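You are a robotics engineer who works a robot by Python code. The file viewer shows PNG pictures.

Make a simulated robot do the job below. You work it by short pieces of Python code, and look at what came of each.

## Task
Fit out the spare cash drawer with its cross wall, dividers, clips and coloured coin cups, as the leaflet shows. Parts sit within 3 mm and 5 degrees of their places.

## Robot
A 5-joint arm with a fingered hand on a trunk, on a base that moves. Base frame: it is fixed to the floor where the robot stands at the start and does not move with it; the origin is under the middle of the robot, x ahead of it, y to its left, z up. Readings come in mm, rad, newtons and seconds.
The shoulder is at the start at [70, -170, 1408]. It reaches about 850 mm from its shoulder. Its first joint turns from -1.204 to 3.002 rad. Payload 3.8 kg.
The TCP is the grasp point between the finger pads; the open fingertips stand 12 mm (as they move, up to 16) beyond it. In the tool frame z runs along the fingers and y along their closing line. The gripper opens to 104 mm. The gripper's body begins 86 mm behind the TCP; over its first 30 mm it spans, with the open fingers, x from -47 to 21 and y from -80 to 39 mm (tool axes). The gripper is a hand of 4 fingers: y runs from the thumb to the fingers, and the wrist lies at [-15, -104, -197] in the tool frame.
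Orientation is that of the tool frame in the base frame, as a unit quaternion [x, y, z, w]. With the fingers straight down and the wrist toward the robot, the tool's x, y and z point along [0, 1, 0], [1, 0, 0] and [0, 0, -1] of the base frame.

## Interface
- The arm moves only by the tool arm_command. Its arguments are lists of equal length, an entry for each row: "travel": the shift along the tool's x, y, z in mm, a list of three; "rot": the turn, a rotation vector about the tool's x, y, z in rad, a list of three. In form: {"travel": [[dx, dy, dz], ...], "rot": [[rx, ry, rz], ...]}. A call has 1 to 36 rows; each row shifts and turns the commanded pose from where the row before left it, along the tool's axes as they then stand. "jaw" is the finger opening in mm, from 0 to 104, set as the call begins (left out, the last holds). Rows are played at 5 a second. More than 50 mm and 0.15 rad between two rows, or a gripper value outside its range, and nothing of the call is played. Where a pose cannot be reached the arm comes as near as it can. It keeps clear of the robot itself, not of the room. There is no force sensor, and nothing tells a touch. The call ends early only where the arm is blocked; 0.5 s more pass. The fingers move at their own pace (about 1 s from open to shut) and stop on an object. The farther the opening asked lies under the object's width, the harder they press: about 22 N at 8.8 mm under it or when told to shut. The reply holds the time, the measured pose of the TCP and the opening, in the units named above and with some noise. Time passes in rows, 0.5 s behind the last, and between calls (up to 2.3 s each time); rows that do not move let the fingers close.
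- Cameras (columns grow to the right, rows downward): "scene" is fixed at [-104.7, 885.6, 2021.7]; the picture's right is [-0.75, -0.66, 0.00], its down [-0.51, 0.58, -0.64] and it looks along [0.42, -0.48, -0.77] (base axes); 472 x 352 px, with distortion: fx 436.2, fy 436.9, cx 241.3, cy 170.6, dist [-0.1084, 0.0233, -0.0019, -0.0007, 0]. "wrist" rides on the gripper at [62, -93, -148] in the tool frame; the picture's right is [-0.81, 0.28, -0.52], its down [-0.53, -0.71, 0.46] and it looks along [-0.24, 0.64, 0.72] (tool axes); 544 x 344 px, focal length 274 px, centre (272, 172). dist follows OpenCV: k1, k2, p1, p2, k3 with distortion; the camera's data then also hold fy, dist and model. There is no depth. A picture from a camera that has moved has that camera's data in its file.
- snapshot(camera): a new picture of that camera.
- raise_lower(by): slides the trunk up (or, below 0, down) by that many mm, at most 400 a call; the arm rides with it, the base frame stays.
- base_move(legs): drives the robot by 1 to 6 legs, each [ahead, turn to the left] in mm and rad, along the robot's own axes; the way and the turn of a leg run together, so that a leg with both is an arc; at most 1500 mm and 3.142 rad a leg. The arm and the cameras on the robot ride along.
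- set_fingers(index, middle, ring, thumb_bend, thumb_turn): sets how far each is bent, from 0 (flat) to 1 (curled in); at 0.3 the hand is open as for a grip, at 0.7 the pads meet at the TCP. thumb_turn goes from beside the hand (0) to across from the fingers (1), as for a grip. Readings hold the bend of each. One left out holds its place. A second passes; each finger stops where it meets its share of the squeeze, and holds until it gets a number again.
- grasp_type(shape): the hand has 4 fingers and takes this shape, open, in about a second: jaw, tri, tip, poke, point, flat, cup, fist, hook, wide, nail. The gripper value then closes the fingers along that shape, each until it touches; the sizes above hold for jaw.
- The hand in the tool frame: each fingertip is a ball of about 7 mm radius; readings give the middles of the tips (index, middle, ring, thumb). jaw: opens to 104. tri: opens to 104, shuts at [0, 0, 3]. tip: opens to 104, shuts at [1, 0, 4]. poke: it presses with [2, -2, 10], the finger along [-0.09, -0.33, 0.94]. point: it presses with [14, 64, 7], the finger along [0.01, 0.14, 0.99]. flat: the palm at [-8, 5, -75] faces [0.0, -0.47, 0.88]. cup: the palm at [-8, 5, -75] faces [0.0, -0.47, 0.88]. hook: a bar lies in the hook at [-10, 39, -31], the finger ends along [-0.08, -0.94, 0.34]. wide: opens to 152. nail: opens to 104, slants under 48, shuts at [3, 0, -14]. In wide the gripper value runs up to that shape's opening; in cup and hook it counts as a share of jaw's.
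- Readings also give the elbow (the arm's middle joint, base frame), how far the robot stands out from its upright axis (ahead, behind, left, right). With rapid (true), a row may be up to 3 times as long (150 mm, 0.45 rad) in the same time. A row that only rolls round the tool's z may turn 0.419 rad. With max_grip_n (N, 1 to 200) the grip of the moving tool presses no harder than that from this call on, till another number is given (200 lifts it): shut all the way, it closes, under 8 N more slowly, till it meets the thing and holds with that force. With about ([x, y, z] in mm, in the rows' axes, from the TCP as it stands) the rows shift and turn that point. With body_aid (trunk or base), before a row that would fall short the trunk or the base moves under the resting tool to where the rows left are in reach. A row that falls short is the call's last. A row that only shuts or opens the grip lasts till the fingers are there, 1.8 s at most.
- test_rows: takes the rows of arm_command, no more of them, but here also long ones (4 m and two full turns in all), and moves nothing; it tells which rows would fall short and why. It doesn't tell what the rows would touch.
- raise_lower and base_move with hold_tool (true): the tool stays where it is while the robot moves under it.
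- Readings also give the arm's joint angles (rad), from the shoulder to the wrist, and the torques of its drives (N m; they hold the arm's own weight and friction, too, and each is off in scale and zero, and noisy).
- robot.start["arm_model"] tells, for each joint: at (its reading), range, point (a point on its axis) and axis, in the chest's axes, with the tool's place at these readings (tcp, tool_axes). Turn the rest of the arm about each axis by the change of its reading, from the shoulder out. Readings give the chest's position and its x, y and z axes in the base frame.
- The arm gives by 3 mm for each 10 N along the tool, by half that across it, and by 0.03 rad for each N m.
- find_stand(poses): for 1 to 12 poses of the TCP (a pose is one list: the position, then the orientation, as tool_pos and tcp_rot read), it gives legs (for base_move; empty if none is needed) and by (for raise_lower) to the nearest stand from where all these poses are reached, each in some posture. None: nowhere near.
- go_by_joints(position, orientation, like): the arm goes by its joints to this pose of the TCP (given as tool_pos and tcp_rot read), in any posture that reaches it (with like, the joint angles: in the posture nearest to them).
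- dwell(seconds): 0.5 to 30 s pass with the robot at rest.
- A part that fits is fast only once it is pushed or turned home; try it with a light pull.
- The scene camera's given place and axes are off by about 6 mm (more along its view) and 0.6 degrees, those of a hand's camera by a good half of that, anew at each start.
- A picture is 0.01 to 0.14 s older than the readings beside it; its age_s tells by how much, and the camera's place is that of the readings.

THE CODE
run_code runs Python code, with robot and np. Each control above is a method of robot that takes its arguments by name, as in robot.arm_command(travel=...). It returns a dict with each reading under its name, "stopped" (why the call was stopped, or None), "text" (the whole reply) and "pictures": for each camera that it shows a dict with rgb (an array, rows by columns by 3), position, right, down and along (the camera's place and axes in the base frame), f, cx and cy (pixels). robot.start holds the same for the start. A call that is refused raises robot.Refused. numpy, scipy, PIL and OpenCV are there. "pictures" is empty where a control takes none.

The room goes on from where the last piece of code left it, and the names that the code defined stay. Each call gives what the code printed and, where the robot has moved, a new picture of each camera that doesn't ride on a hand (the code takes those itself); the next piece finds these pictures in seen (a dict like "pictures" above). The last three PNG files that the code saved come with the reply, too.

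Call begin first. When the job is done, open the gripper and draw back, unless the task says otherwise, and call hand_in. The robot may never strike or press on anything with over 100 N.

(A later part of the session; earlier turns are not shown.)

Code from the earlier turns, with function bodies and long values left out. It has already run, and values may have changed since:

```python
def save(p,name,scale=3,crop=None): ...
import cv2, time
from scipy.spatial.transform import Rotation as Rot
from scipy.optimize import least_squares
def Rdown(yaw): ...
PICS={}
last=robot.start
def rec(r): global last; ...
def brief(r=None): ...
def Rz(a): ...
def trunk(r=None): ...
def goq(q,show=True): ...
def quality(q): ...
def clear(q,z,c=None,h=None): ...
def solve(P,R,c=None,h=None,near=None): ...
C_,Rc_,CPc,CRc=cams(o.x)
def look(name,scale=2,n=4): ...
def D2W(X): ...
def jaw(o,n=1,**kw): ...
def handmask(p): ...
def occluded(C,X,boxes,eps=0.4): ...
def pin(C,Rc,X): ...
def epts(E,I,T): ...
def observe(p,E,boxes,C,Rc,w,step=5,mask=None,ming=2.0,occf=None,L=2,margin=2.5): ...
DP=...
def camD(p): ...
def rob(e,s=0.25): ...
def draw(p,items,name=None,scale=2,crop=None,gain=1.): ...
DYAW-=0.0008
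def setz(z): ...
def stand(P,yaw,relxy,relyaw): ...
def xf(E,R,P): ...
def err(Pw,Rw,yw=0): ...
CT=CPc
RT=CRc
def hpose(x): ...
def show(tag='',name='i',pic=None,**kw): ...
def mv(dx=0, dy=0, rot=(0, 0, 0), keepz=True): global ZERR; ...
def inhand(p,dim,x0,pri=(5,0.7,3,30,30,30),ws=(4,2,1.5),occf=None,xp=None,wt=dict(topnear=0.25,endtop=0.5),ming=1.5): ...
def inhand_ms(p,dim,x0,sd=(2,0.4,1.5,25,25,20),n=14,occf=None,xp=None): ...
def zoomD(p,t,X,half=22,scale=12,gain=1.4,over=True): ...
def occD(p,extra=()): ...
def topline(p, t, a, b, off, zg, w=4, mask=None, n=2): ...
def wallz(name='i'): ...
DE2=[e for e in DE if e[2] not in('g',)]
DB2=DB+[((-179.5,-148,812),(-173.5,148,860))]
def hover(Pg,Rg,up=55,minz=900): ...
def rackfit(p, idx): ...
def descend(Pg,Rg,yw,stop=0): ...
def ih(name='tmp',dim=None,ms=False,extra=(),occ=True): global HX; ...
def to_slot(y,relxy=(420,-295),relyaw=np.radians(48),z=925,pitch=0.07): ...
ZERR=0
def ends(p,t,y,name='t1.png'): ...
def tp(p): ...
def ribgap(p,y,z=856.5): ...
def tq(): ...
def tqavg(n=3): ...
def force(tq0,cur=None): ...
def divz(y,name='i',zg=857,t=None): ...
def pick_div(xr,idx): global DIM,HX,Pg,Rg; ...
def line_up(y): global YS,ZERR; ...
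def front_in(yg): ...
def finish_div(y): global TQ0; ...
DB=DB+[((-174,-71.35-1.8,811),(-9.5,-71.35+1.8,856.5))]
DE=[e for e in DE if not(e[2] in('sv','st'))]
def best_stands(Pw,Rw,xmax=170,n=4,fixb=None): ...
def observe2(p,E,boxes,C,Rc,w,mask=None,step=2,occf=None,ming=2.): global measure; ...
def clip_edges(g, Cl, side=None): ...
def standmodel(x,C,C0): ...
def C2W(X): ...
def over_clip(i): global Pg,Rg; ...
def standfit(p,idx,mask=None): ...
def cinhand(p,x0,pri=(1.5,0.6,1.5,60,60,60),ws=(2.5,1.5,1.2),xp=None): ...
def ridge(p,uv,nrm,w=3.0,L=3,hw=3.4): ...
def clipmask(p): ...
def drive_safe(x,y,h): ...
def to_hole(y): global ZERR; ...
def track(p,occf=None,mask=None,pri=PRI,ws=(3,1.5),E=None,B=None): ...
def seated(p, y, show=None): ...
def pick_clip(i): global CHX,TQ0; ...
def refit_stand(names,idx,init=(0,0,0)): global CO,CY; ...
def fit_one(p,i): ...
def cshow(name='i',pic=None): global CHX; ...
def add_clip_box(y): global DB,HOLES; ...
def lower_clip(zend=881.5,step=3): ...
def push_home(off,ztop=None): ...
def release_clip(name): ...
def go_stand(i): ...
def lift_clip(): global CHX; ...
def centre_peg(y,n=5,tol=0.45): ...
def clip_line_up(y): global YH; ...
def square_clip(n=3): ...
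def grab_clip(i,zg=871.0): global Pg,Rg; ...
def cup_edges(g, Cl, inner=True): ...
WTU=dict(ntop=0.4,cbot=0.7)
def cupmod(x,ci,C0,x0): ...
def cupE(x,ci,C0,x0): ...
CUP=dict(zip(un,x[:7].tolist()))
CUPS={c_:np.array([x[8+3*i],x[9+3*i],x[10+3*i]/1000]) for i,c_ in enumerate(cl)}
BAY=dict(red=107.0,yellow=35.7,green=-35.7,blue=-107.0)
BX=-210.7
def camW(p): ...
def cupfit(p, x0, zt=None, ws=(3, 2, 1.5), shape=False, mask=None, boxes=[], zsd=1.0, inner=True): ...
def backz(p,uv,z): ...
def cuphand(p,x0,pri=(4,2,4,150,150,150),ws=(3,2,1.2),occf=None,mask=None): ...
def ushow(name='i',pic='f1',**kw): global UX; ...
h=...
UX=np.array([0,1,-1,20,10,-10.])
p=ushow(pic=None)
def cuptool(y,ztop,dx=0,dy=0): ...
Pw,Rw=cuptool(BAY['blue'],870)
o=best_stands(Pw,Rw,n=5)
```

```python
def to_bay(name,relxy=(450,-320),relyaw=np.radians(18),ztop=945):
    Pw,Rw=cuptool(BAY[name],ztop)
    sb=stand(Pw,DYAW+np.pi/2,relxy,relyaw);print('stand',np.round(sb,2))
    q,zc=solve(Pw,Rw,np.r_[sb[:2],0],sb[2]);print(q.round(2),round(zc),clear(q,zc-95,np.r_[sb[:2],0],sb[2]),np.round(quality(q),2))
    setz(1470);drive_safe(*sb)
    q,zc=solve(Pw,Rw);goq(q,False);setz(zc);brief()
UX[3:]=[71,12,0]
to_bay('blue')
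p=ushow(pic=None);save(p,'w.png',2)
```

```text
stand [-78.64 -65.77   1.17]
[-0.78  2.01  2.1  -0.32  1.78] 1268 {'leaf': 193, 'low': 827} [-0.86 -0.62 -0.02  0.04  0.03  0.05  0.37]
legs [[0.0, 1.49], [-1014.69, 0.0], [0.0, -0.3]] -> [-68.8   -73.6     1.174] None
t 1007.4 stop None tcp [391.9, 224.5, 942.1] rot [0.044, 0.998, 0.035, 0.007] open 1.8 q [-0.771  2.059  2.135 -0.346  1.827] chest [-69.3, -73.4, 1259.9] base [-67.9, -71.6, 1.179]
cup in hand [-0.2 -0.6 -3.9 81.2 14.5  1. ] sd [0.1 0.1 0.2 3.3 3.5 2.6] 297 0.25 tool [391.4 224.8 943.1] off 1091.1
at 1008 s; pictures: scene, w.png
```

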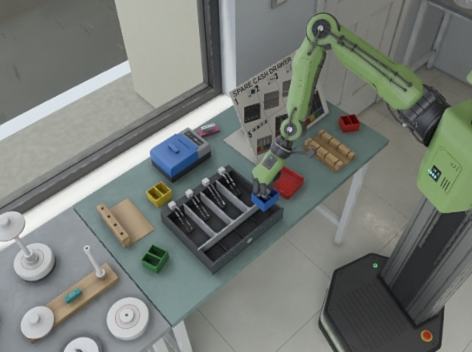

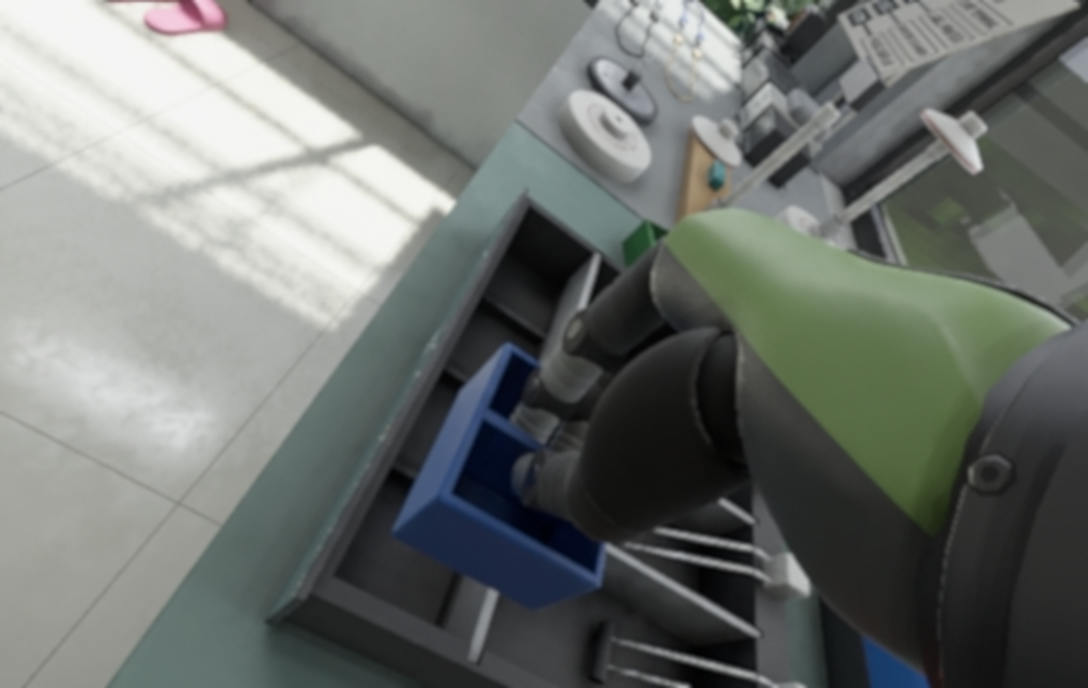

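```python
def cupmask(p):
    m=handmask(p).copy();E=p['ih']['E'];R,P=hpose(p['ih']['x'])
    X=np.array([[a*CUP['A'],b*CUP['B'],z] for a in(1,-1) for b in(1,-1) for z in(0,-CUP['H'])])@R.T+P
    uv=pin(CT,RT,X)[0];mm=np.zeros_like(m);cv2.fillConvexPoly(mm,cv2.convexHull(uv.round().astype(np.int32)),1)
    return m|cv2.dilate(mm,np.ones((7,7),np.uint8))
for e in DE:print(np.round(e[0],1),np.round(e[1],1),e[2])
print(DB);print(len(DE2),len(DB2),DB2[len(DB):],DP)
t=track(p,mask=cupmask(p));print(t['P'],t['x'],t['n'],t['med'])
draw(p,[('E',(DE,t['C'],t['Rc']),(255,0,0)),('pts',t['uv'],(255,255,0))],'f1.png',3.5,crop=(110,70,430,344),gain=1.8)
draw(p,[],'f2.png',4.5,crop=(120,80,340,344),gain=2.4)
```

```text
[ -14.8 -142.   858.1] [-14.8 -73.3 858.1] bi
[-14.8 -69.3 858.1] [-14.8  -2.  858.1] bi
[-14.8   2.  858.1] [-14.8  69.3 858.1] bi
[-14.8  73.3 858.1] [-14.8 142.  858.1] bi
[  12.2 -150.5  858.1] [ 12.2 150.5 858.1] bo
[-242.7 -142.   858.1] [-242.7  142.   858.1] fi
[-242.7  142.   858.1] [-179.2  142.   858.1] si
[-174.   142.   858.1] [-14.8 142.  858.1] si
[-242.7  150.5  858.1] [ 12.2 150.5 858.1] so
[-242.7 -142.   858.1] [-179.2 -142.   858.1] si
[-174.  -142.   858.1] [ -14.8 -142.   858.1] si
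[-242.7 -150.5  858.1] [  12.2 -150.5  858.1] so
[   3.3 -110.3  858.1] [   3.3 -103.7  858.1] h
[  -3.3 -110.3  858.1] [  -3.3 -103.7  858.1] h
[  -3.3 -103.7  858.1] [   3.3 -103.7  858.1] h
[  -3.3 -110.3  858.1] [   3.3 -110.3  858.1] h
[  3.3 -38.9 858.1] [  3.3 -32.4 858.1] h
[ -3.3 -38.9 858.1] [ -3.3 -32.4 858.1] h
[ -3.3 -32.4 858.1] [  3.3 -32.4 858.1] h
[ -3.3 -38.9 858.1] [  3.3 -38.9 858.1] h
[  3.3  32.4 858.1] [  3.3  38.9 858.1] h
[ -3.3  32.4 858.1] [ -3.3  38.9 858.1] h
[ -3.3  38.9 858.1] [  3.3  38.9 858.1] h
[ -3.3  32.4 858.1] [  3.3  32.4 858.1] h
[  3.3 103.7 858.1] [  3.3 110.3 858.1] h
[ -3.3 103.7 858.1] [ -3.3 110.3 858.1] h
[ -3.3 110.3 858.1] [  3.3 110.3 858.1] h
[ -3.3 103.7 858.1] [  3.3 103.7 858.1] h
[-239.7  -69.   822.1] [-182.   -69.   822.1] r
[-239.7  -73.7  822.1] [-182.   -73.7  822.1] r
[-239.7    2.4  822.1] [-182.     2.4  822.1] r
[-239.7   -2.4  822.1] [-182.    -2.4  822.1] r
[-239.7   73.7  822.1] [-182.    73.7  822.1] r
[-239.7   69.   822.1] [-182.    69.   822.1] r
[((-14.75029601025713, -150.5491727070517, 800), (12.225811703844904, 150.5491727070517, 858.1471340084881)), ((-248, 141.98098441549413, 800), (12.225811703844904, 150.5491727070517, 858.1471340084881)), ((-248, -150.5491727070517, 800), (12.225811703844904, -141.98098441549413, 858.1471340084881)), ((-248, -150.5491727070517, 800), (-242.6877810136545, 150.5491727070517, 858.1471340084881)), ((-252, -152, 800), (-247.5, 152, 862.1471340084881)), ((-179.2, -148, 811), (-174.2, 148, 856.5)), ((-174, 69.55, 811), (-9.5, 73.14999999999999, 856.5)), ((-174, -1.8, 811), (-9.5, 1.8, 856.5)), ((-174, -73.14999999999999, 811), (-9.5, -69.55, 856.5)), ((-10, -118.50866442991341, 858.3), (10, -95.50866442991341, 879)), ((-30, -116.00866442991341, 859), (-9, -98.00866442991341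, 867)), ((-10, -47.16955480997114, 858.3), (10, -24.16955480997114, 879)), ((-30, -44.66955480997114, 859), (-9, -26.66955480997114, 867)), ((-10, 24.16955480997114, 858.3), (10, 47.16955480997114, 879)), ((-30, 26.66955480997114, 859), (-9, 44.66955480997114, 867)), ((-10, 95.50866442991341, 858.3), (10, 118.50866442991341, 879)), ((-30, 98.00866442991341, 859), (-9, 116.00866442991341, 867))]
38 6 [] {'zt': 858.1471340084881, 'xbi': -14.75029601025713, 'xbo': 12.225811703844904, 'yi': 141.98098441549413, 'yo': 150.5491727070517, 'xfi': -242.6877810136545, 'pitch': 71.33910961994228, 'hh': 3.273449998598098, 'sw': 2.0, 'sx': -9.3, 'gx': -176.62417457777377, 'gw': 2.6202518104880923, 'gy': 148.3, 'zr': 822.1436419749315, 'rxb': -179.3, 'rxf': -182.041742018181, 'rw': 2.3793694940116428, 'zf': 806.0}
[-211.764 -105.292  943.301] [-0.174 -0.115  0.163  0.248  0.091  1.034] 133 0.11353470427640265
at 1008 s; pictures: f1.png, f2.png
```

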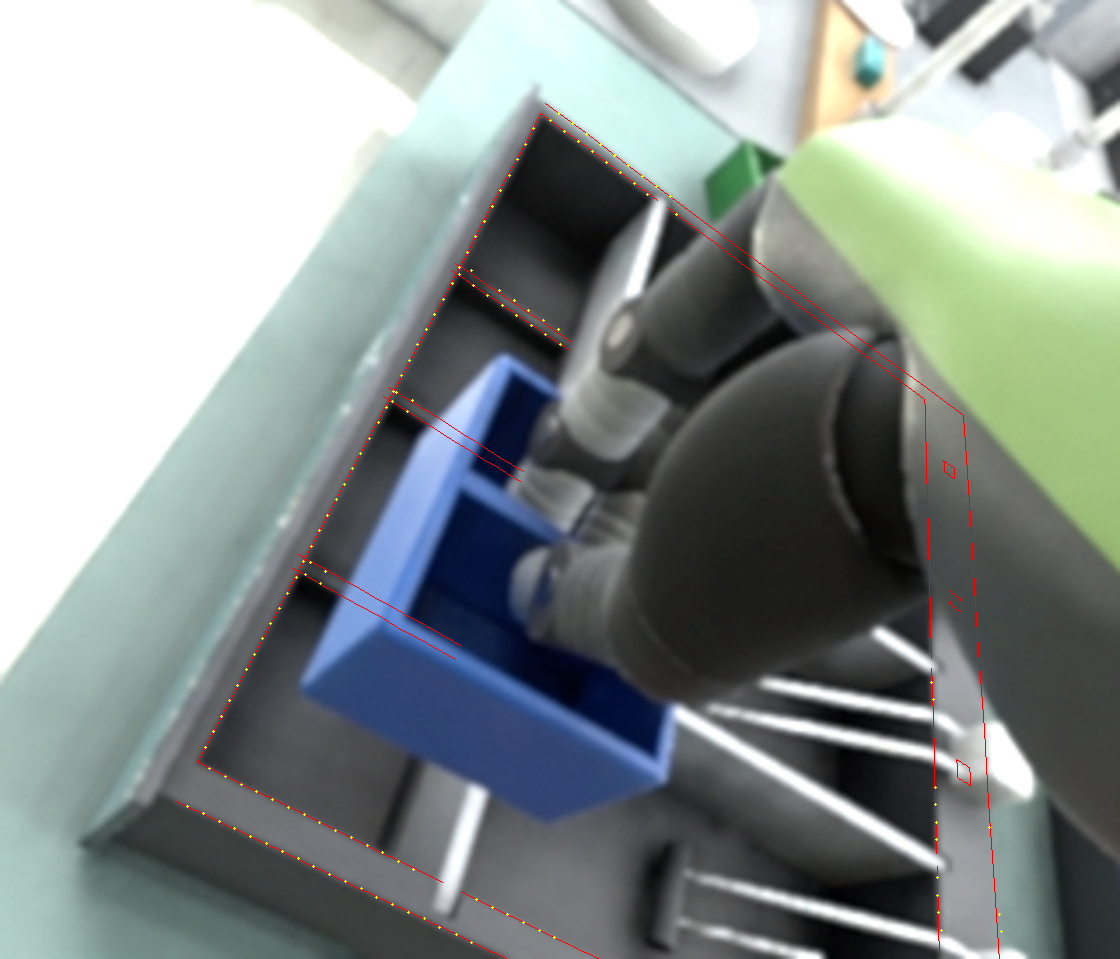

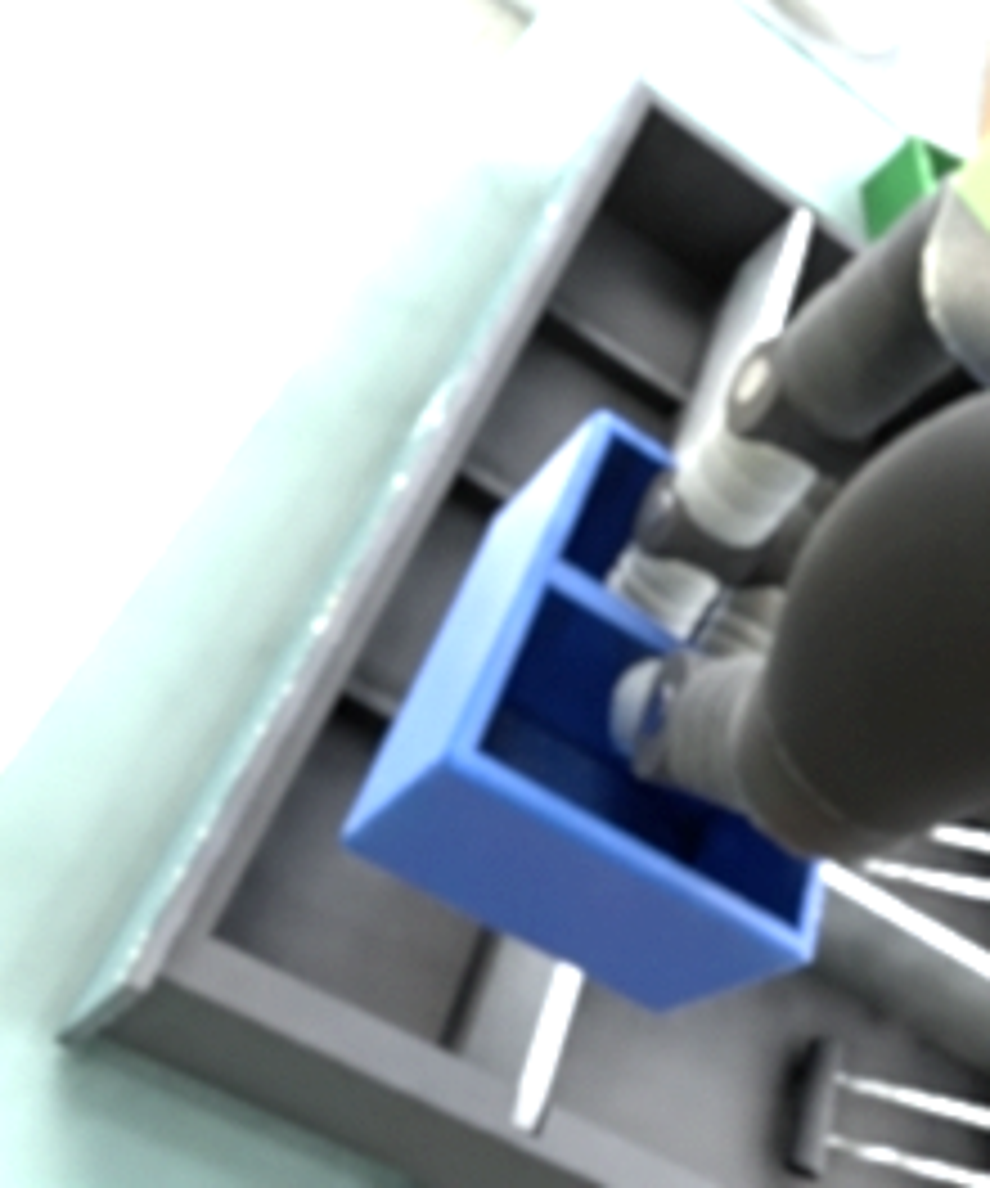

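```python
def ucheck(name='i',pic=None,ws=(3,2,1.2)):
    global UX
    p=look(name,0);h=cuphand(p,UX,ws=ws,occf=OCC(p));UX=h['x']
    t=track(p,mask=cupmask(p),E=DEU,B=DBU);R,P=hpose(UX);t['Rp']=t['R']@R;t['top']=t['R']@P+t['P'];t['bot']=t['top']-t['Rp'][:,2]*CUP['H'];t['ang']=Rot.from_matrix(t['Rp']).as_rotvec()*1000
    print('hand',UX.round(1),round(h['med'],2),h['n'],'| top',t['top'].round(1),'bot',t['bot'].round(1),'ang',t['ang'].round(0),'trk',t['x'].round(1)[:3],t['n'],'off %.1f'%(t['P'][2]-trunk()))
    if pic: draw(p,[('E',(h['E'],CT,RT),(255,0,0)),('pts',h['uv'],(0,255,0)),('pts',t['uv'],(255,255,0))],pic+'.png',4,crop=(130,110,370,344),gain=1.7)
    return t
def OCC(p):
    C,Rc=camD(p);R=Rc.T@CRc;P=C-R@CPc
    return lambda X:occluded(C,X@R.T+P,DBU,eps=-0.7)
DEU=list(DE);DBU=list(DB)
def ualign(t,y,dx=0,dy=0,ang=True):
    # turn about the cup's bottom middle, and shift it over the bay
    global ZERR
    a=-t['ang']*(np.abs(t['ang'])>[8,20,15]) if ang else np.zeros(3)
    d=np.array([BX+dx,y+dy])-(t['bot']+np.cross(a/1000,t['bot']-t['P']))[:2]
    print('  align',d.round(1),a.round(0));mv(d[0],d[1],a)
ZERR=0
rec(robot.raise_lower(by=-35))
t=ucheck();t=ucheck();t=ucheck(pic='f1')
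```

```text
hand [-0.4 -0.5 -3.9 83.3 13.7 -8.6] 0.26 303 | top [-211.4 -106.3  911.9] bot [-211.5 -106.7  872.7] ang [-12.   3.   9.] trk [ 0.1 -0.   0.1] 139 off 1091.1
hand [-0.4 -0.5 -3.9 83.2 13.9 -8.5] 0.26 303 | top [-211.3 -106.3  911.9] bot [-211.5 -106.7  872.7] ang [-11.   4.   8.] trk [0.1 0.  0.1] 140 off 1091.1
hand [-0.4 -0.5 -3.9 83.4 13.3 -8.6] 0.27 303 | top [-211.3 -106.3  911.9] bot [-211.5 -106.7  872.7] ang [-12.   3.   8.] trk [0.1 0.  0.1] 141 off 1091.1
at 1011 s; pictures: scene, f1.png
```

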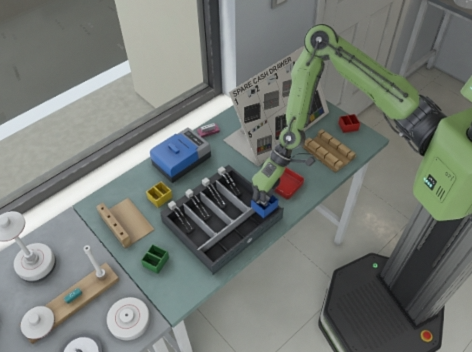

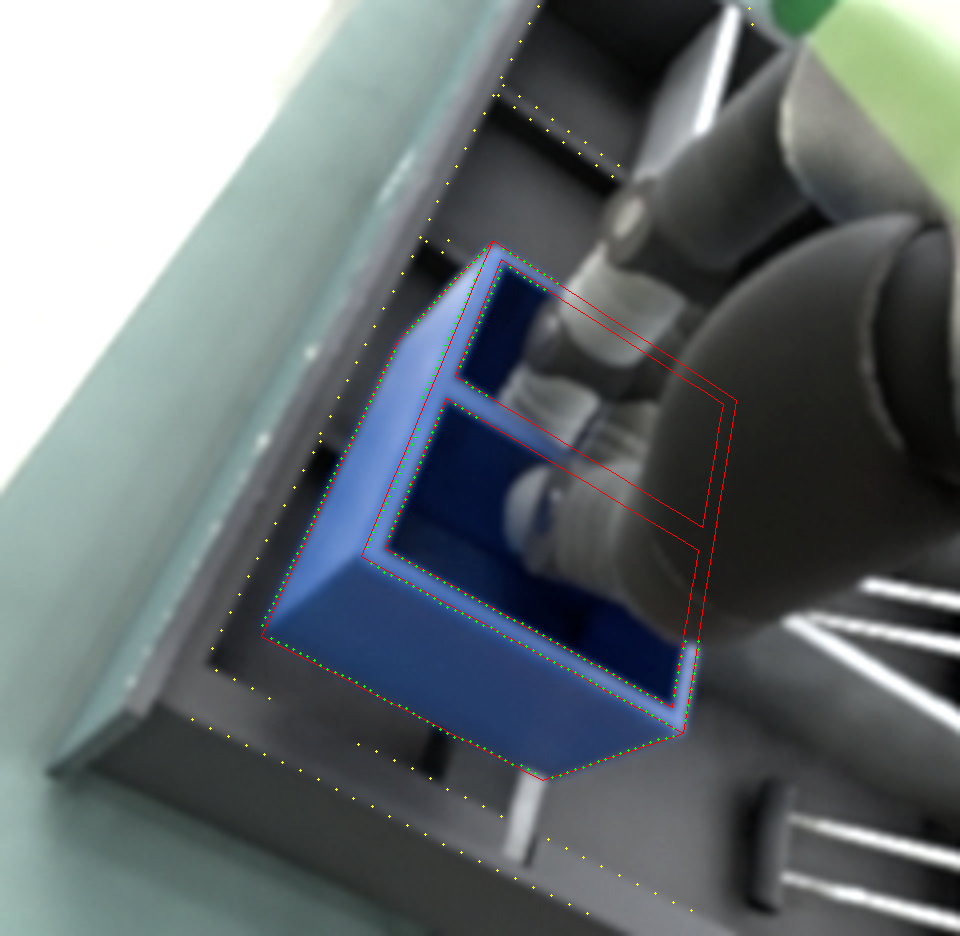

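```python
ualign(t,BAY['blue']);t=ucheck()
rec(robot.raise_lower(by=-round(t['bot'][2]-853)));t=ucheck()
if np.hypot(t['bot'][0]-BX,t['bot'][1]-BAY['blue'])<2:
    rec(robot.raise_lower(by=-round(t['bot'][2]-826)));t=ucheck(pic='f1')
```

```text
align [ 0.8 -0.7] [12. -0. -0.]
hand [-0.3 -0.6 -4.  83.7 12.8 -8.1] 0.29 306 | top [-210.3 -106.8  912.6] bot [-210.5 -106.7  873.4] ang [2. 4. 8.] trk [ 0.2 -0.2  0. ] 141 off 1091.7
hand [ -0.   -0.5  -3.7  99.7 -12.7   1.4] 0.31 275 | top [-211.  -106.7  891.8] bot [-210.1 -107.2  852.6] ang [-14. -22.  -3.] trk [-0.8 -0.3 -0.4] 113 off 1091.1
hand [  0.   -1.7  -6.4  99.7 -24.   -4.9] 0.14 192 | top [-211.4 -108.   867. ] bot [-210.  -108.6  827.9] ang [-15. -34.   3.] trk [-0.2 -0.  -0.5] 97 off 1090.8
at 1015 s; pictures: scene, f1.png
```

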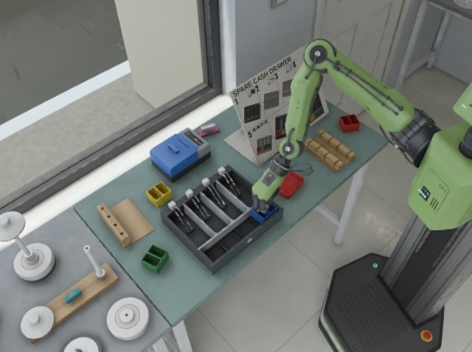

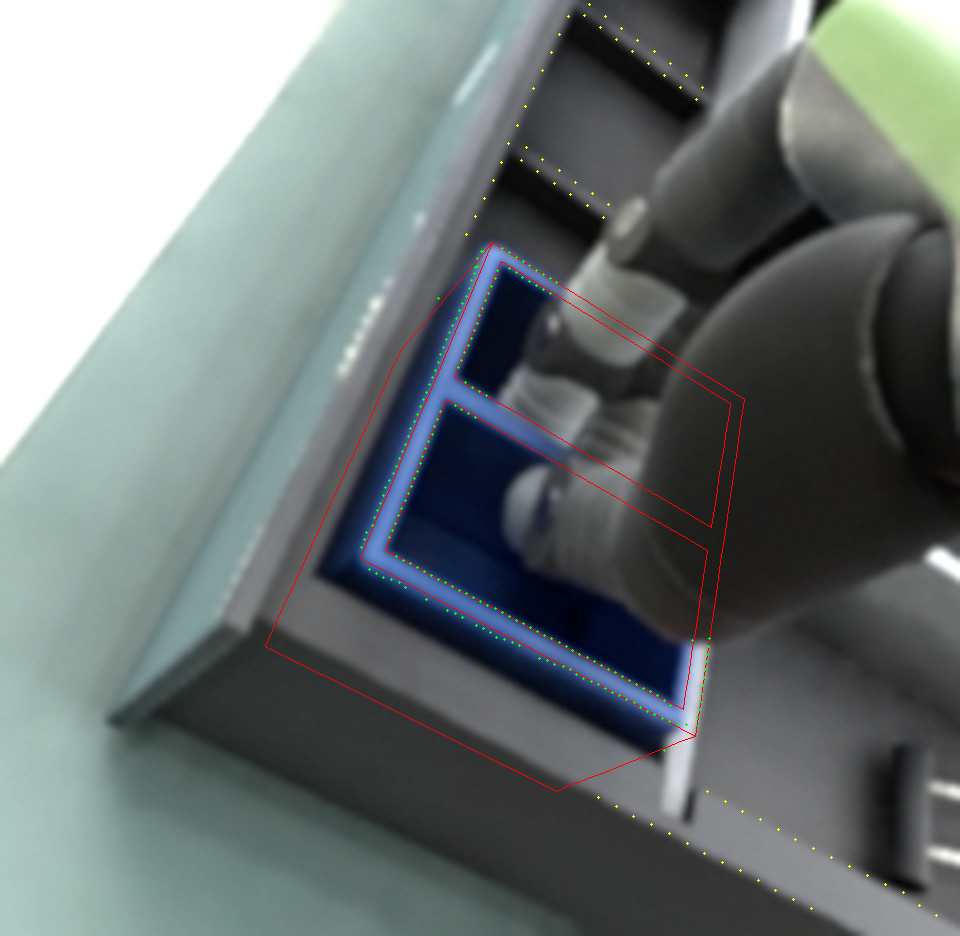

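```python
UX0=np.array([-0.3,-0.6,-4,83.7,12.8,-8.1])
def ulow(name='i',pic=None):
    # low in the drawer: only the rim shows, so hold the pose near UX0
    p=look(name,0);h=cuphand(p,UX0,pri=(0.6,0.25,0.35,5,8,40),ws=(2.5,1.5,1.2),occf=OCC(p))
    t=track(p,mask=cupmask(p),E=DEU,B=DBU);R,P=hpose(h['x']);t['Rp']=t['R']@R;t['top']=t['R']@P+t['P'];t['bot']=t['top']-t['Rp'][:,2]*CUP['H'];t['ang']=Rot.from_matrix(t['Rp']).as_rotvec()*1000
    t['off']=t['P'][2]-trunk();t['h']=h['x']
    print('hand',h['x'].round(1),round(h['med'],2),'| top',t['top'].round(1),'bot',t['bot'].round(1),'ang',t['ang'].round(0),'trk',t['x'].round(1)[:3],'off %.1f'%t['off'],trunk())
    if pic: draw(p,[],pic+'.png',4,crop=(130,110,370,344),gain=1.7)
    return t
t=ulow();off0=t['off'];h0=t['h'][2]
for i in range(5):
    rec(robot.raise_lower(by=-2));t=ulow()
    if t['off']-off0>1.5 or t['h'][2]<h0-1.2:break
draw(PICS['i'],[],'f1.png',4,crop=(130,110,370,344),gain=1.7)
```

```text
hand [ -0.4  -0.4  -3.9  84.5   7.7 -13.7] 0.25 | top [-210.9 -106.6  864.7] bot [-210.9 -106.6  825.5] ang [-0. -2. 13.] trk [-0.2 -0.1 -0.3] off 1090.9 -230.0
hand [ -0.4  -0.4  -3.9  84.4   8.1 -12.2] 0.29 | top [-210.6 -106.7  863.5] bot [-210.5 -106.7  824.3] ang [-0. -1. 12.] trk [-0.2 -0.5 -0.5] off 1091.6 -232.0
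hand [-0.2 -0.4 -3.9 91.2  1.5 -6.2] 0.5 | top [-211.  -106.6  861.5] bot [-210.6 -106.9  822.3] ang [-6. -8.  6.] trk [-0.3  0.2  0.1] off 1091.7 -234.0
hand [  0.2  -0.3  -3.9  92.6  -3.6 -14.3] 0.52 | top [-212.5 -106.8  860.5] bot [-211.9 -107.2  821.3] ang [ -9. -14.  14.] trk [-0.6  0.9  0.1] off 1092.7 -236.0
at 1019 s; pictures: scene, f1.png
```

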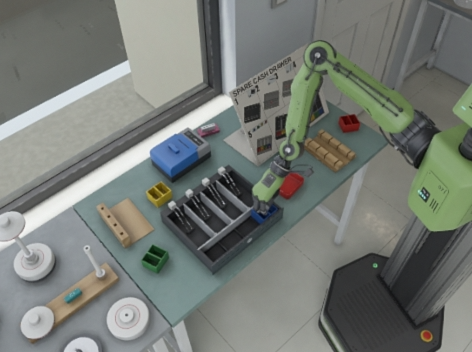

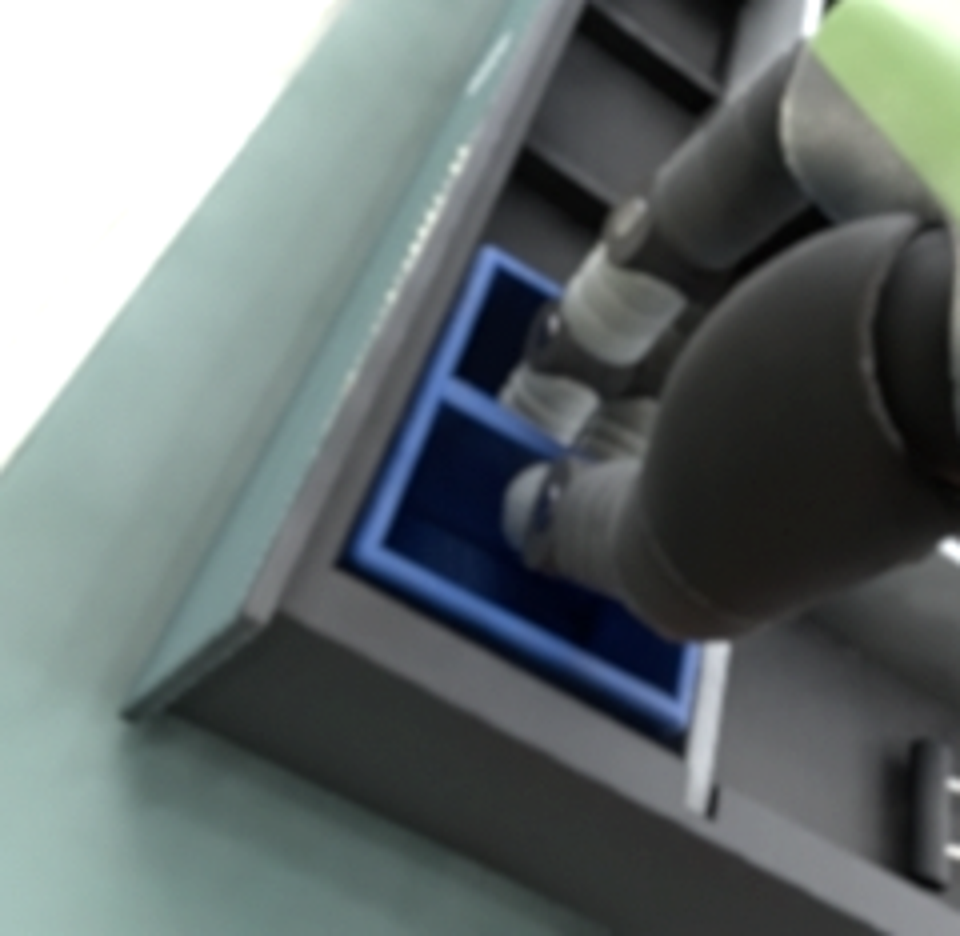

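```python
p=PICS['i']
for pri in [(0.6,0.25,0.35,60,80,40),(2,1,1,100,100,60)]:
    h=cuphand(p,UX0,pri=pri,ws=(3,2,1.5,1.2),occf=OCC(p));t=p['trk'];R,P=hpose(h['x']);Rp=t['R']@R;top=t['R']@P+t['P']
    print(h['x'].round(1),round(h['med'],2),top.round(1),(Rot.from_matrix(Rp).as_rotvec()*1000).round(0),[(top+Rp@[a*28,b*32.5,-39.2]).round(1).tolist() for a in(1,-1) for b in(1,-1)])
rec(robot.raise_lower(by=4));t=ulow()
p=PICS['i'];h=cuphand(p,UX0,pri=(0.6,0.25,0.35,60,80,40),ws=(3,2,1.5,1.2),occf=OCC(p));print(h['x'].round(1),h['med'])
```

```text
[  0.1  -0.2  -4.2  92.7 -50.4  -1.8] 0.23 [-212.4 -106.7  860.8] [ -9. -60.  -1.] [[-182.0, -74.6, 823.1], [-182.1, -139.6, 823.6], [-237.9, -74.5, 819.7], [-238.0, -139.5, 820.2]]
[ -0.2   0.4  -3.2  83.9 -49.1  -2.7] 0.24 [-212.1 -106.1  859.9] [  0. -59.   0.] [[-181.9, -73.6, 822.4], [-181.8, -138.6, 822.4], [-237.8, -73.6, 819.1], [-237.7, -138.6, 819.1]]
hand [-0.3 -0.1 -4.  89.4 10.9 -7.1] 0.32 | top [-210.1 -106.5  863.1] bot [-210.2 -106.7  823.9] ang [-4.  2.  7.] trk [-0.1  0.1 -0.2] off 1091.1 -232.0
[-0.3 -0.2 -4.2 95.6  9.  -3.6] 0.2716094760968152
at 1020 s; pictures: scene
```

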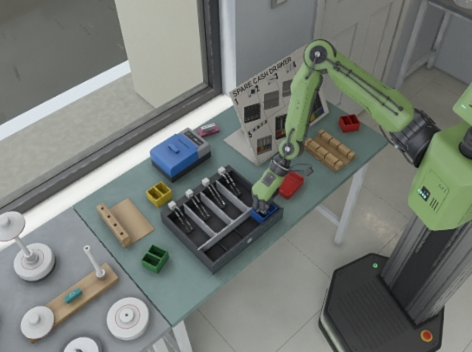

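```python
def ufree(p):
    h=cuphand(p,UX0,pri=(1,0.4,0.5,60,80,50),ws=(3,2,1.5,1.2),occf=OCC(p));t=p['trk'];R,P=hpose(h['x']);Rp=t['R']@R;top=t['R']@P+t['P'];ang=Rot.from_matrix(Rp).as_rotvec()*1000
    bot=top-Rp[:,2]*CUP['H'];print('   free: hand',h['x'].round(1),round(h['med'],2),'top',top.round(1),'bot',bot.round(1),'ang',ang.round(0),'off %.1f'%(t['P'][2]-trunk()),trunk());return dict(top=top,bot=bot,ang=ang,h=h['x'],off=t['P'][2]-trunk(),P=t['P'])
def ustep(name='i'):
    p=look(name,0);h=cuphand(p,UX0,pri=(0.6,0.25,0.35,5,8,40),ws=(2.5,1.5),occf=OCC(p));track(p,mask=cupmask(p),E=DEU,B=DBU);return ufree(p)
def udown(n=8,step=2,zend=850.5):
    t0=ustep()
    for i in range(n):
        rec(robot.raise_lower(by=-step));t=ustep()
        if t['off']-t0['off']>1.5 or np.abs(t['h'][3:5]-t0['h'][3:5]).max()>30 or t['top'][2]<zend:break
    draw(PICS['i'],[],'f1.png',4,crop=(130,110,370,344),gain=1.7);return t
ZERR=0;mv(-1.1,-0.3)
t=udown()
```

```text
free: hand [-0.5 -0.  -4.  92.2  4.1 -3. ] 0.21 top [-211.7 -106.9  863.3] bot [-211.5 -107.3  824.1] ang [-9. -5.  3.] off 1091.4 -232.0
   free: hand [ -0.4  -0.2  -4.5 102.2 -10.5   1.2] 0.18 top [-211.8 -106.6  862. ] bot [-211.1 -107.3  822.8] ang [-18. -19.  -3.] off 1091.6 -234.0
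   free: hand [ -0.3   0.   -3.7 101.2  17.8  -2.3] 0.29 top [-211.5 -106.3  858.7] bot [-211.9 -106.9  819.5] ang [-16.   9.   2.] off 1091.0 -236.0
   free: hand [-0.5  0.  -3.8 97.2 10.6  1.6] 0.21 top [-211.2 -106.5  856.7] bot [-211.2 -107.   817.5] ang [-13.   2.  -2.] off 1090.9 -238.0
   free: hand [ -0.2  -0.1  -3.7 104.5  22.6   4.4] 0.25 top [-211.7 -106.4  855. ] bot [-212.2 -107.2  815.8] ang [-21.  13.  -5.] off 1091.3 -240.0
   free: hand [ -0.2  -0.2  -3.7 101.8  21.    7.5] 0.16 top [-211.2 -106.8  853. ] bot [-211.6 -107.5  813.8] ang [-18.  12.  -8.] off 1091.3 -242.0
   free: hand [-0.1 -0.4 -3.8 95.2 12.2  1.7] 0.1 top [-211.7 -106.6  851.1] bot [-211.8 -107.   811.9] ang [-10.   3.  -2.] off 1091.3 -244.0
   free: hand [-0.4 -0.5 -4.1 87.   5.8  1.6] 0.11 top [-211.6 -106.4  850.7] bot [-211.4 -106.5  811.5] ang [-1. -5. -3.] off 1092.7 -246.0
   free: hand [-0.7 -0.4 -4.3 86.1  6.1  0.4] 0.07 top [-211.7 -106.3  850.7] bot [-211.5 -106.3  811.5] ang [ 1. -6. -2.] off 1094.4 -248.0
at 1032 s; pictures: scene, f1.png
```

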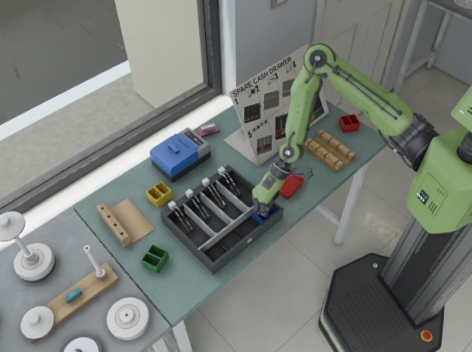

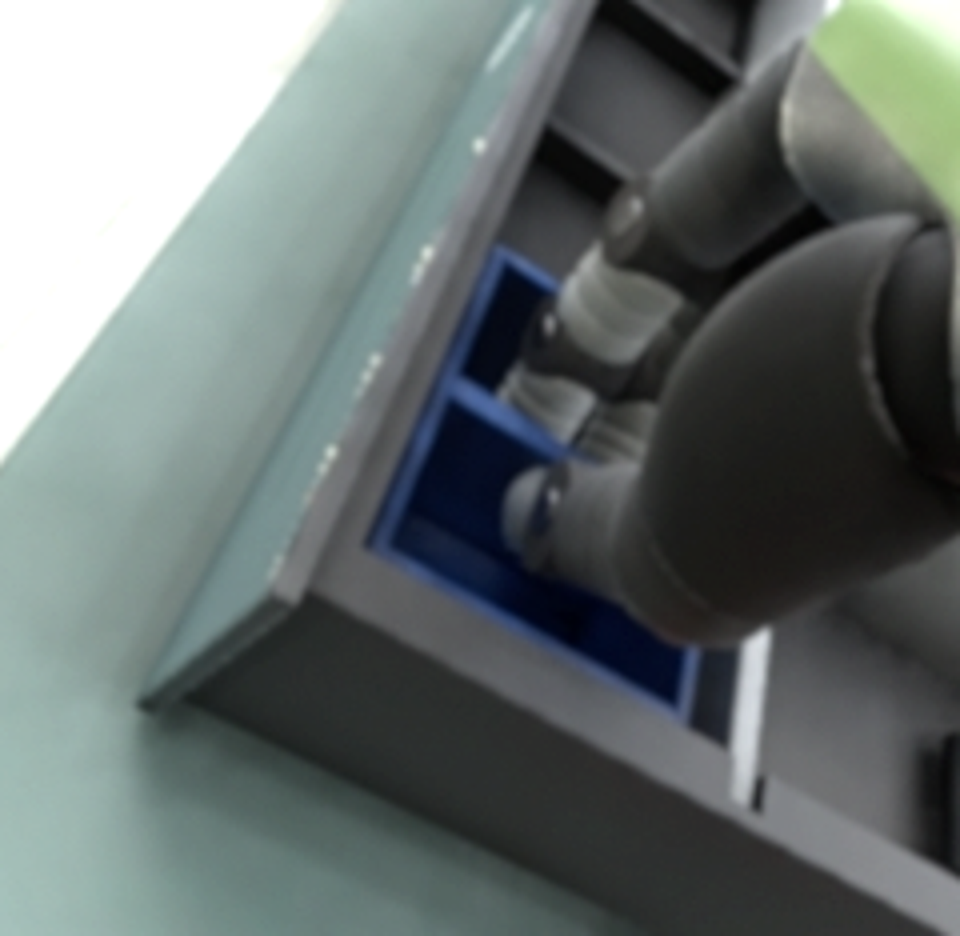

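```python
rec(robot.raise_lower(by=3))
r=rec(robot.set_fingers(thumb_bend=0.64));print(r['fingertips'],r['bend'],r['opening'])
r=rec(robot.set_fingers(index=0.68,middle=0.68));print(r['fingertips'],r['bend'],r['opening'])
t=ustep()
rec(robot.raise_lower(by=5));rec(robot.raise_lower(by=12))
p=look('i',0);draw(p,[],'f1.png',4,crop=(130,110,370,344),gain=1.7)
rec(robot.raise_lower(by=45))
p=look('i',0);draw(p,[],'f2.png',2.4,gain=1.7)
```

```text
[[9.1, 7.2, 3.8], [-9.5, 5.7, 2.8], [-24.6, -3.7, -66.3], [0.3, -14.8, 2.3]] [0.7, 0.7, 1.0, 0.64, 1.0] 8.0
[[6.5, 9.7, 3.4], [-9.6, 7.8, 3.1], [-24.6, -3.7, -66.3], [0.3, -14.8, 2.3]] [0.68, 0.7, 1.0, 0.64, 1.0] 9.8
   free: hand [ 0.2 -0.5 -4.3 82.4  6.1  3.8] 0.11 top [-212.7 -107.   850.7] bot [-212.6 -107.   811.5] ang [ 2. -3. -5.] off 1091.5 -245.0
at 1040 s; pictures: scene, f1.png, f2.png
```

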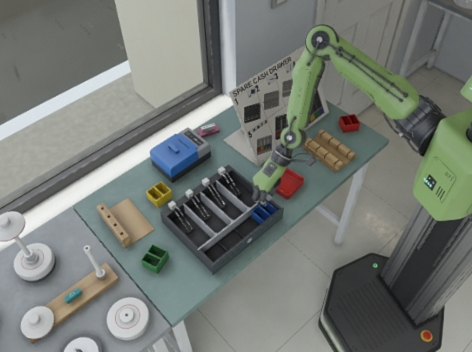

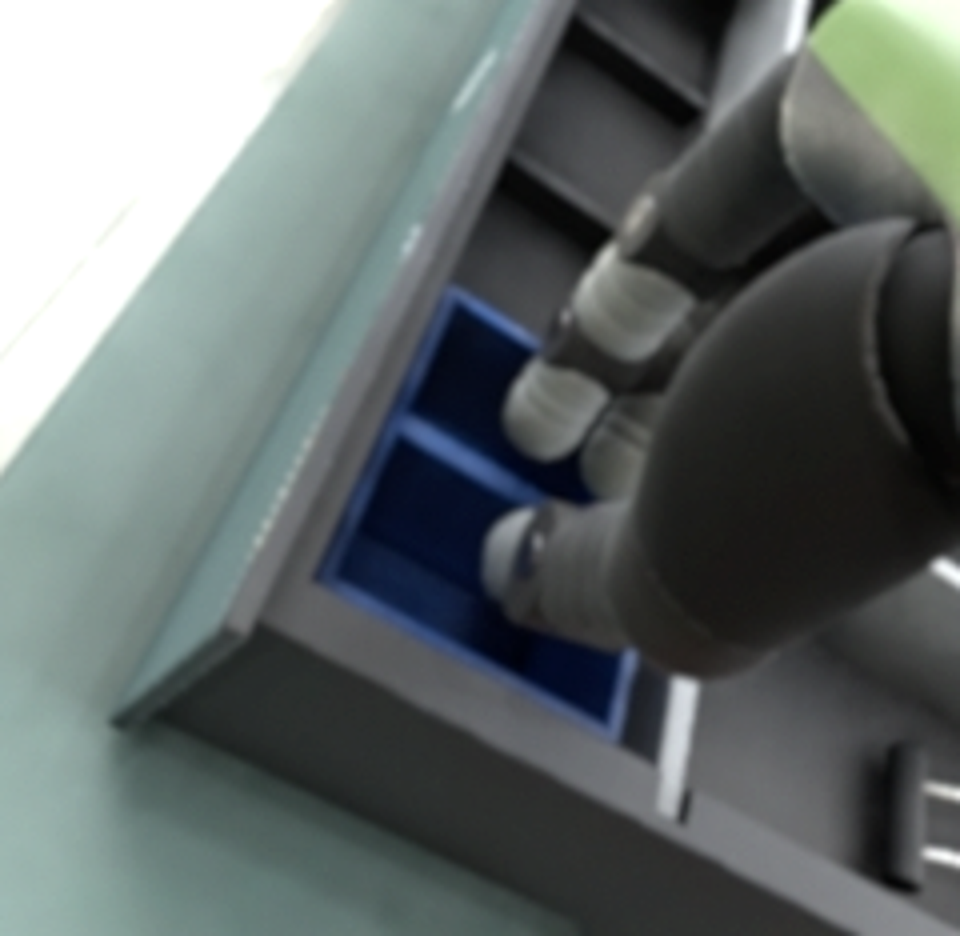

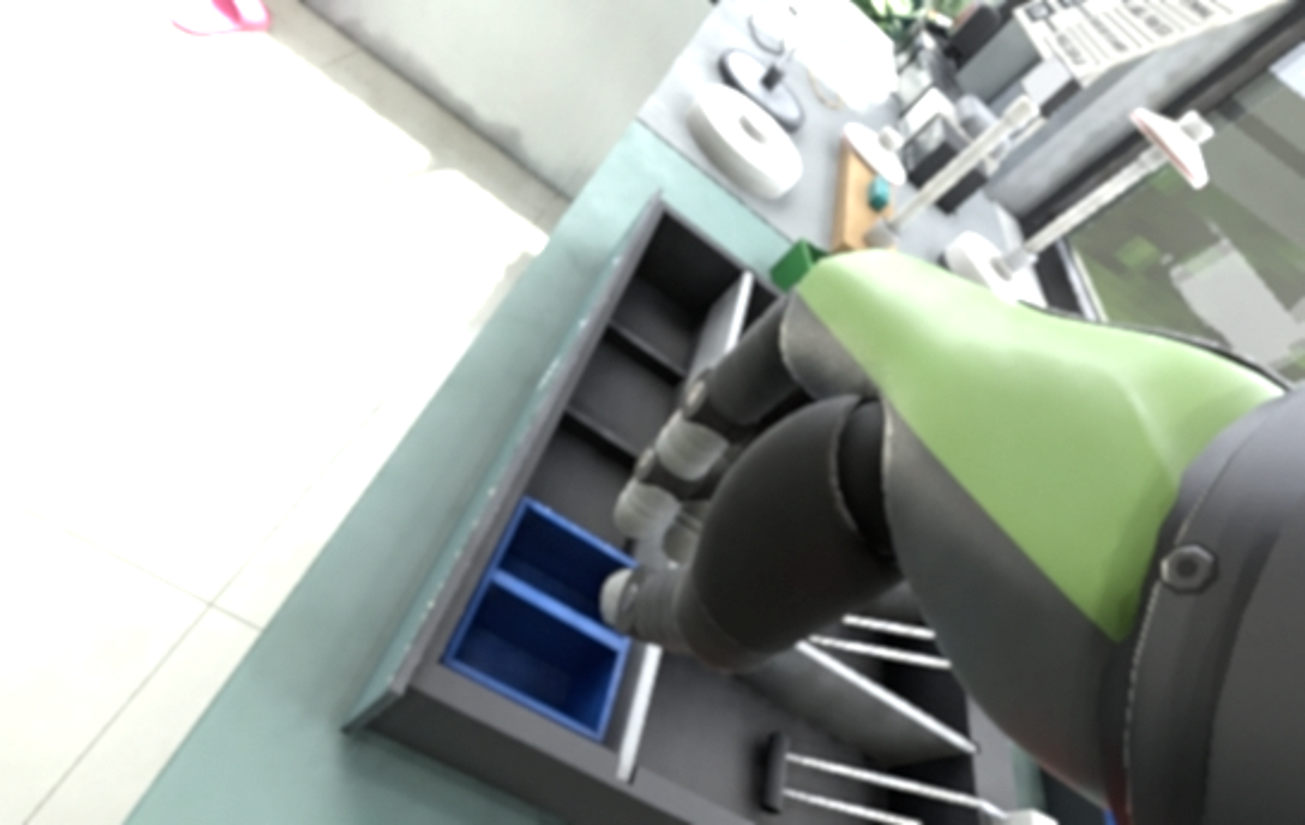

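```python
def cupseat(p,y,x0=-212):
    m=handmask(p);t=track(p,mask=m,E=DEU,B=DBU);C,Rc=t['C'],t['Rc']
    x=np.array([x0,y,850.6,0,0,0.]);xp=x.copy();E0=[e for e in cup_edges(CUP,C-x[:3]) if e[2] in('in','top','ntop')]
    mod=lambda x:xf(E0,Rot.from_rotvec(x[3:]/1000).as_matrix(),x[:3])
    for w in(3,2,1.2):
        I,T,uv,nr,g=observe(p,mod(x),DB,C,Rc,w,mask=m,step=2,L=1.5,occf=lambda X:occluded(C,X,DB,eps=-1));g=g*np.array([WTU.get(E0[j][2],.5) for j in I])
        o=least_squares(lambda x:np.r_[rob(((pin(C,Rc,epts(mod(x),I,T)[0])[0]-uv)*nr).sum(1))*g*.5,(x-xp)/[3,3,2,40,40,60]],x);x=o.x
    print('cup at y %.1f: top'%y,x[:3].round(1),'ang',x[3:].round(0),'sd',np.sqrt(np.diag(np.linalg.inv(o.jac.T@o.jac))).round(1),len(I))
    return x,[('E',(mod(x),C,Rc),(255,0,0)),('pts',uv,(0,255,0))]
x,it=cupseat(p,BAY['blue']);draw(p,it,'f1.png',7,crop=(165,190,290,330),gain=2)
def cupbox(y): return ((-241,y-32.5,811),(-183,y+32.5,850.7))
DBU.append(cupbox(BAY['blue']))
v=CUPS['green'];o=best_stands(np.r_[v[:2],838],Rdown(v[2]),n=8,xmax=130)
o=best_stands(np.r_[v[:2],838],Rdown(v[2]),n=4,xmax=50)
```

```text
cup at y -107.0: top [-212.2 -106.5  850.8] ang [-3.  2. -0.] sd [ 0.3  0.4  0.7  9.9 12.8  5.6] 195
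  1.85 [108.66 222.53   1.31] [-0.81  2.08  1.98 -0.06  1.68] 1169 rel 30 450 -325 [-0.98 -0.52 -1.68  0.04  0.03  0.05  0.34]
  1.87 [ 78.03 204.87   1.31] [-0.8   2.11  1.86  0.07  1.71] 1154 rel 30 475 -350 [-1.11 -0.39 -3.02  0.03  0.03  0.05  0.35]
  1.92 [ 54.39 302.63   1.13] [-0.8   2.09  1.92  0.11  1.55] 1162 rel 40 450 -325 [-1.13 -0.5  -2.56  0.03  0.03  0.05  0.35]
  1.92 [110.28 304.11   1.13] [-0.78  2.13  2.12 -0.07  1.59] 1156 rel 40 425 -275 [-1.03 -0.81 -1.32  0.04  0.03  0.05  0.37]
  1.93 [102.17 198.38   1.31] [-0.78  2.16  1.93  0.01  1.77] 1143 rel 30 475 -325 [-1.12 -0.53 -2.98  0.03  0.03  0.05  0.37]
  1.95 [ 87.63 314.7    1.13] [-0.82  2.07  2.04 -0.01  1.52] 1174 rel 40 425 -300 [-1.   -0.64 -1.41  0.04  0.03  0.05  0.33]
  1.97 [121.82 107.65   1.48] [-0.82  2.15  1.79  0.03  1.89] 1147 rel 20 500 -375 [-1.06 -0.26 -3.93  0.03  0.03  0.05  0.34]
  2.00 [ 84.52 229.02   1.31] [-0.83  2.03  1.9   0.01  1.63] 1181 rel 30 450 -350 [-0.98 -0.39 -1.88  0.03  0.03  0.05  0.32]
  2.07 [ 49.68 397.06   0.96] [-0.82  2.09  1.98  0.15  1.41] 1168 rel 50 425 -300 [-1.13 -0.62 -2.34  0.03  0.03  0.05  0.34]
  2.09 [ 31.75 313.22   1.13] [-0.83  2.05  1.84  0.18  1.5 ] 1173 rel 40 450 -350 [-1.12 -0.36 -2.75  0.03  0.03  0.05  0.32]
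  2.11 [ 14.86 390.95   0.96] [-0.8   2.12  1.86  0.29  1.44] 1151 rel 50 450 -325 [-1.3  -0.49 -3.53  0.03  0.03  0.05  0.36]
  2.12 [ -1.49 301.15   1.13] [-0.81  2.09  1.72  0.32  1.55] 1150 rel 40 475 -375 [-1.3  -0.22 -4.19  0.03  0.03  0.05  0.35]
at 1040 s; pictures: f1.png
```

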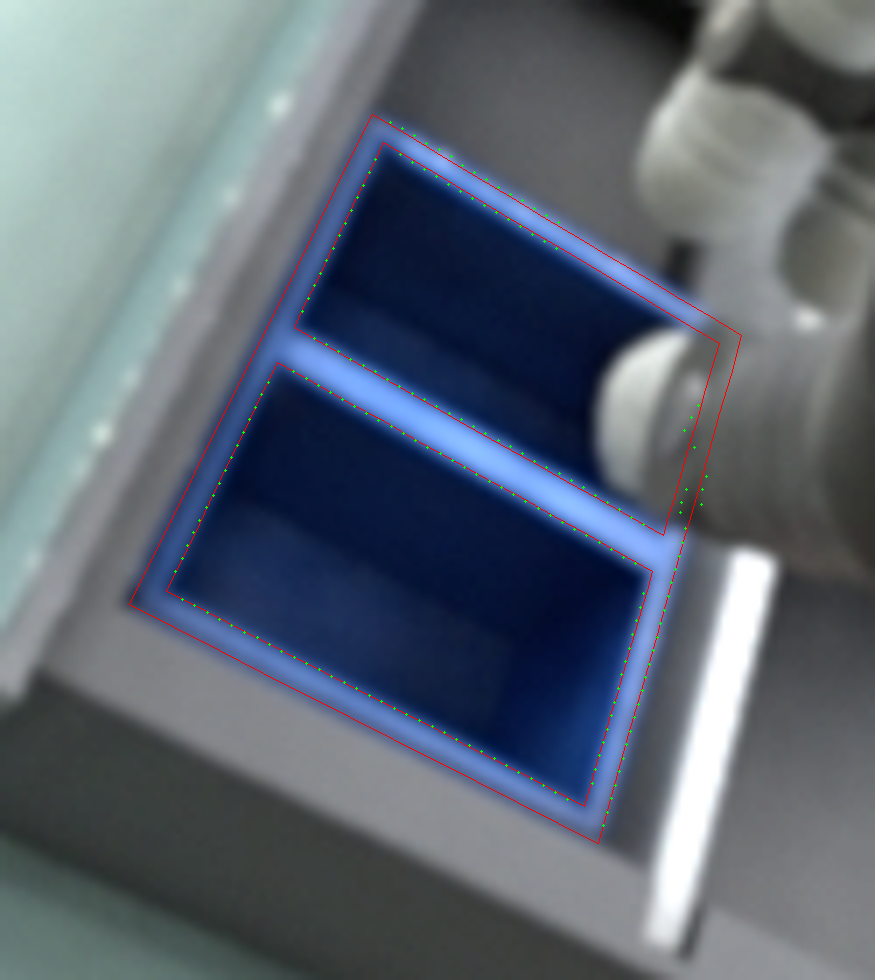

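```python
BX=-211.9
def to_cup(name,sb):
    v=CUPS[name];Pg=np.r_[v[:2],838];Rg=Rdown(v[2])
    q,zc=solve(Pg,Rg,np.r_[sb[:2],0],sb[2]);print(q.round(2),round(zc),clear(q,zc,np.r_[sb[:2],0],sb[2]),np.round(quality(q),2))
    setz(1450);jaw(12,n=2,max_grip_n=12);drive_safe(*sb)
    hover(Pg,Rg,up=65,minz=900);err(Pg,Rg,v[2])
    p=look(name+'1',0);x,it=cupfit(p,v,ws=(5,3,2,1.2));draw(p,it,'f1.png',2.4,gain=1.2);return x
x=to_cup('green',(40,310,1.13))
```

```text
[-0.82  2.07  1.87  0.16  1.52] 1168 {'leaf': 282, 'low': 813} [-1.13 -0.42 -2.7   0.03  0.03  0.05  0.34]
jaw 12 -> 10.2 [0.65, 0.65, 0.95, 0.67, 1.0] [[8.8, 12.9, 3.0], [-9.1, 13.6, 3.7], [-25.2, -8.1, -56.1], [0.0, -13.9, 3.2]] None
legs [[0.0, 0.12], [398.51, 0.0], [0.0, -0.16]] -> [ 37.8   311.5     1.138] None
q [-0.83  2.05  1.86  0.16  1.51] 1239 {'leaf': 322, 'low': 878} {'leaf': 283, 'low': 813}
t 1052.1 stop None tcp [539.6, 572.7, 902.9] rot [-0.13, 0.991, 0.001, -0.001] open 10.3 q [-0.824  2.053  1.861  0.162  1.511] chest [37.8, 310.4, 1235.9] base [36.7, 309.4, 1.137]
err [-0.   0.1 65.5] [ 1.9 -2.8  0.4] trunk -169.0
cup [539.  572.4] yaw 1.829 top 841.3 {} 291 med 0.35
at 1053 s; pictures: scene, f1.png
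```

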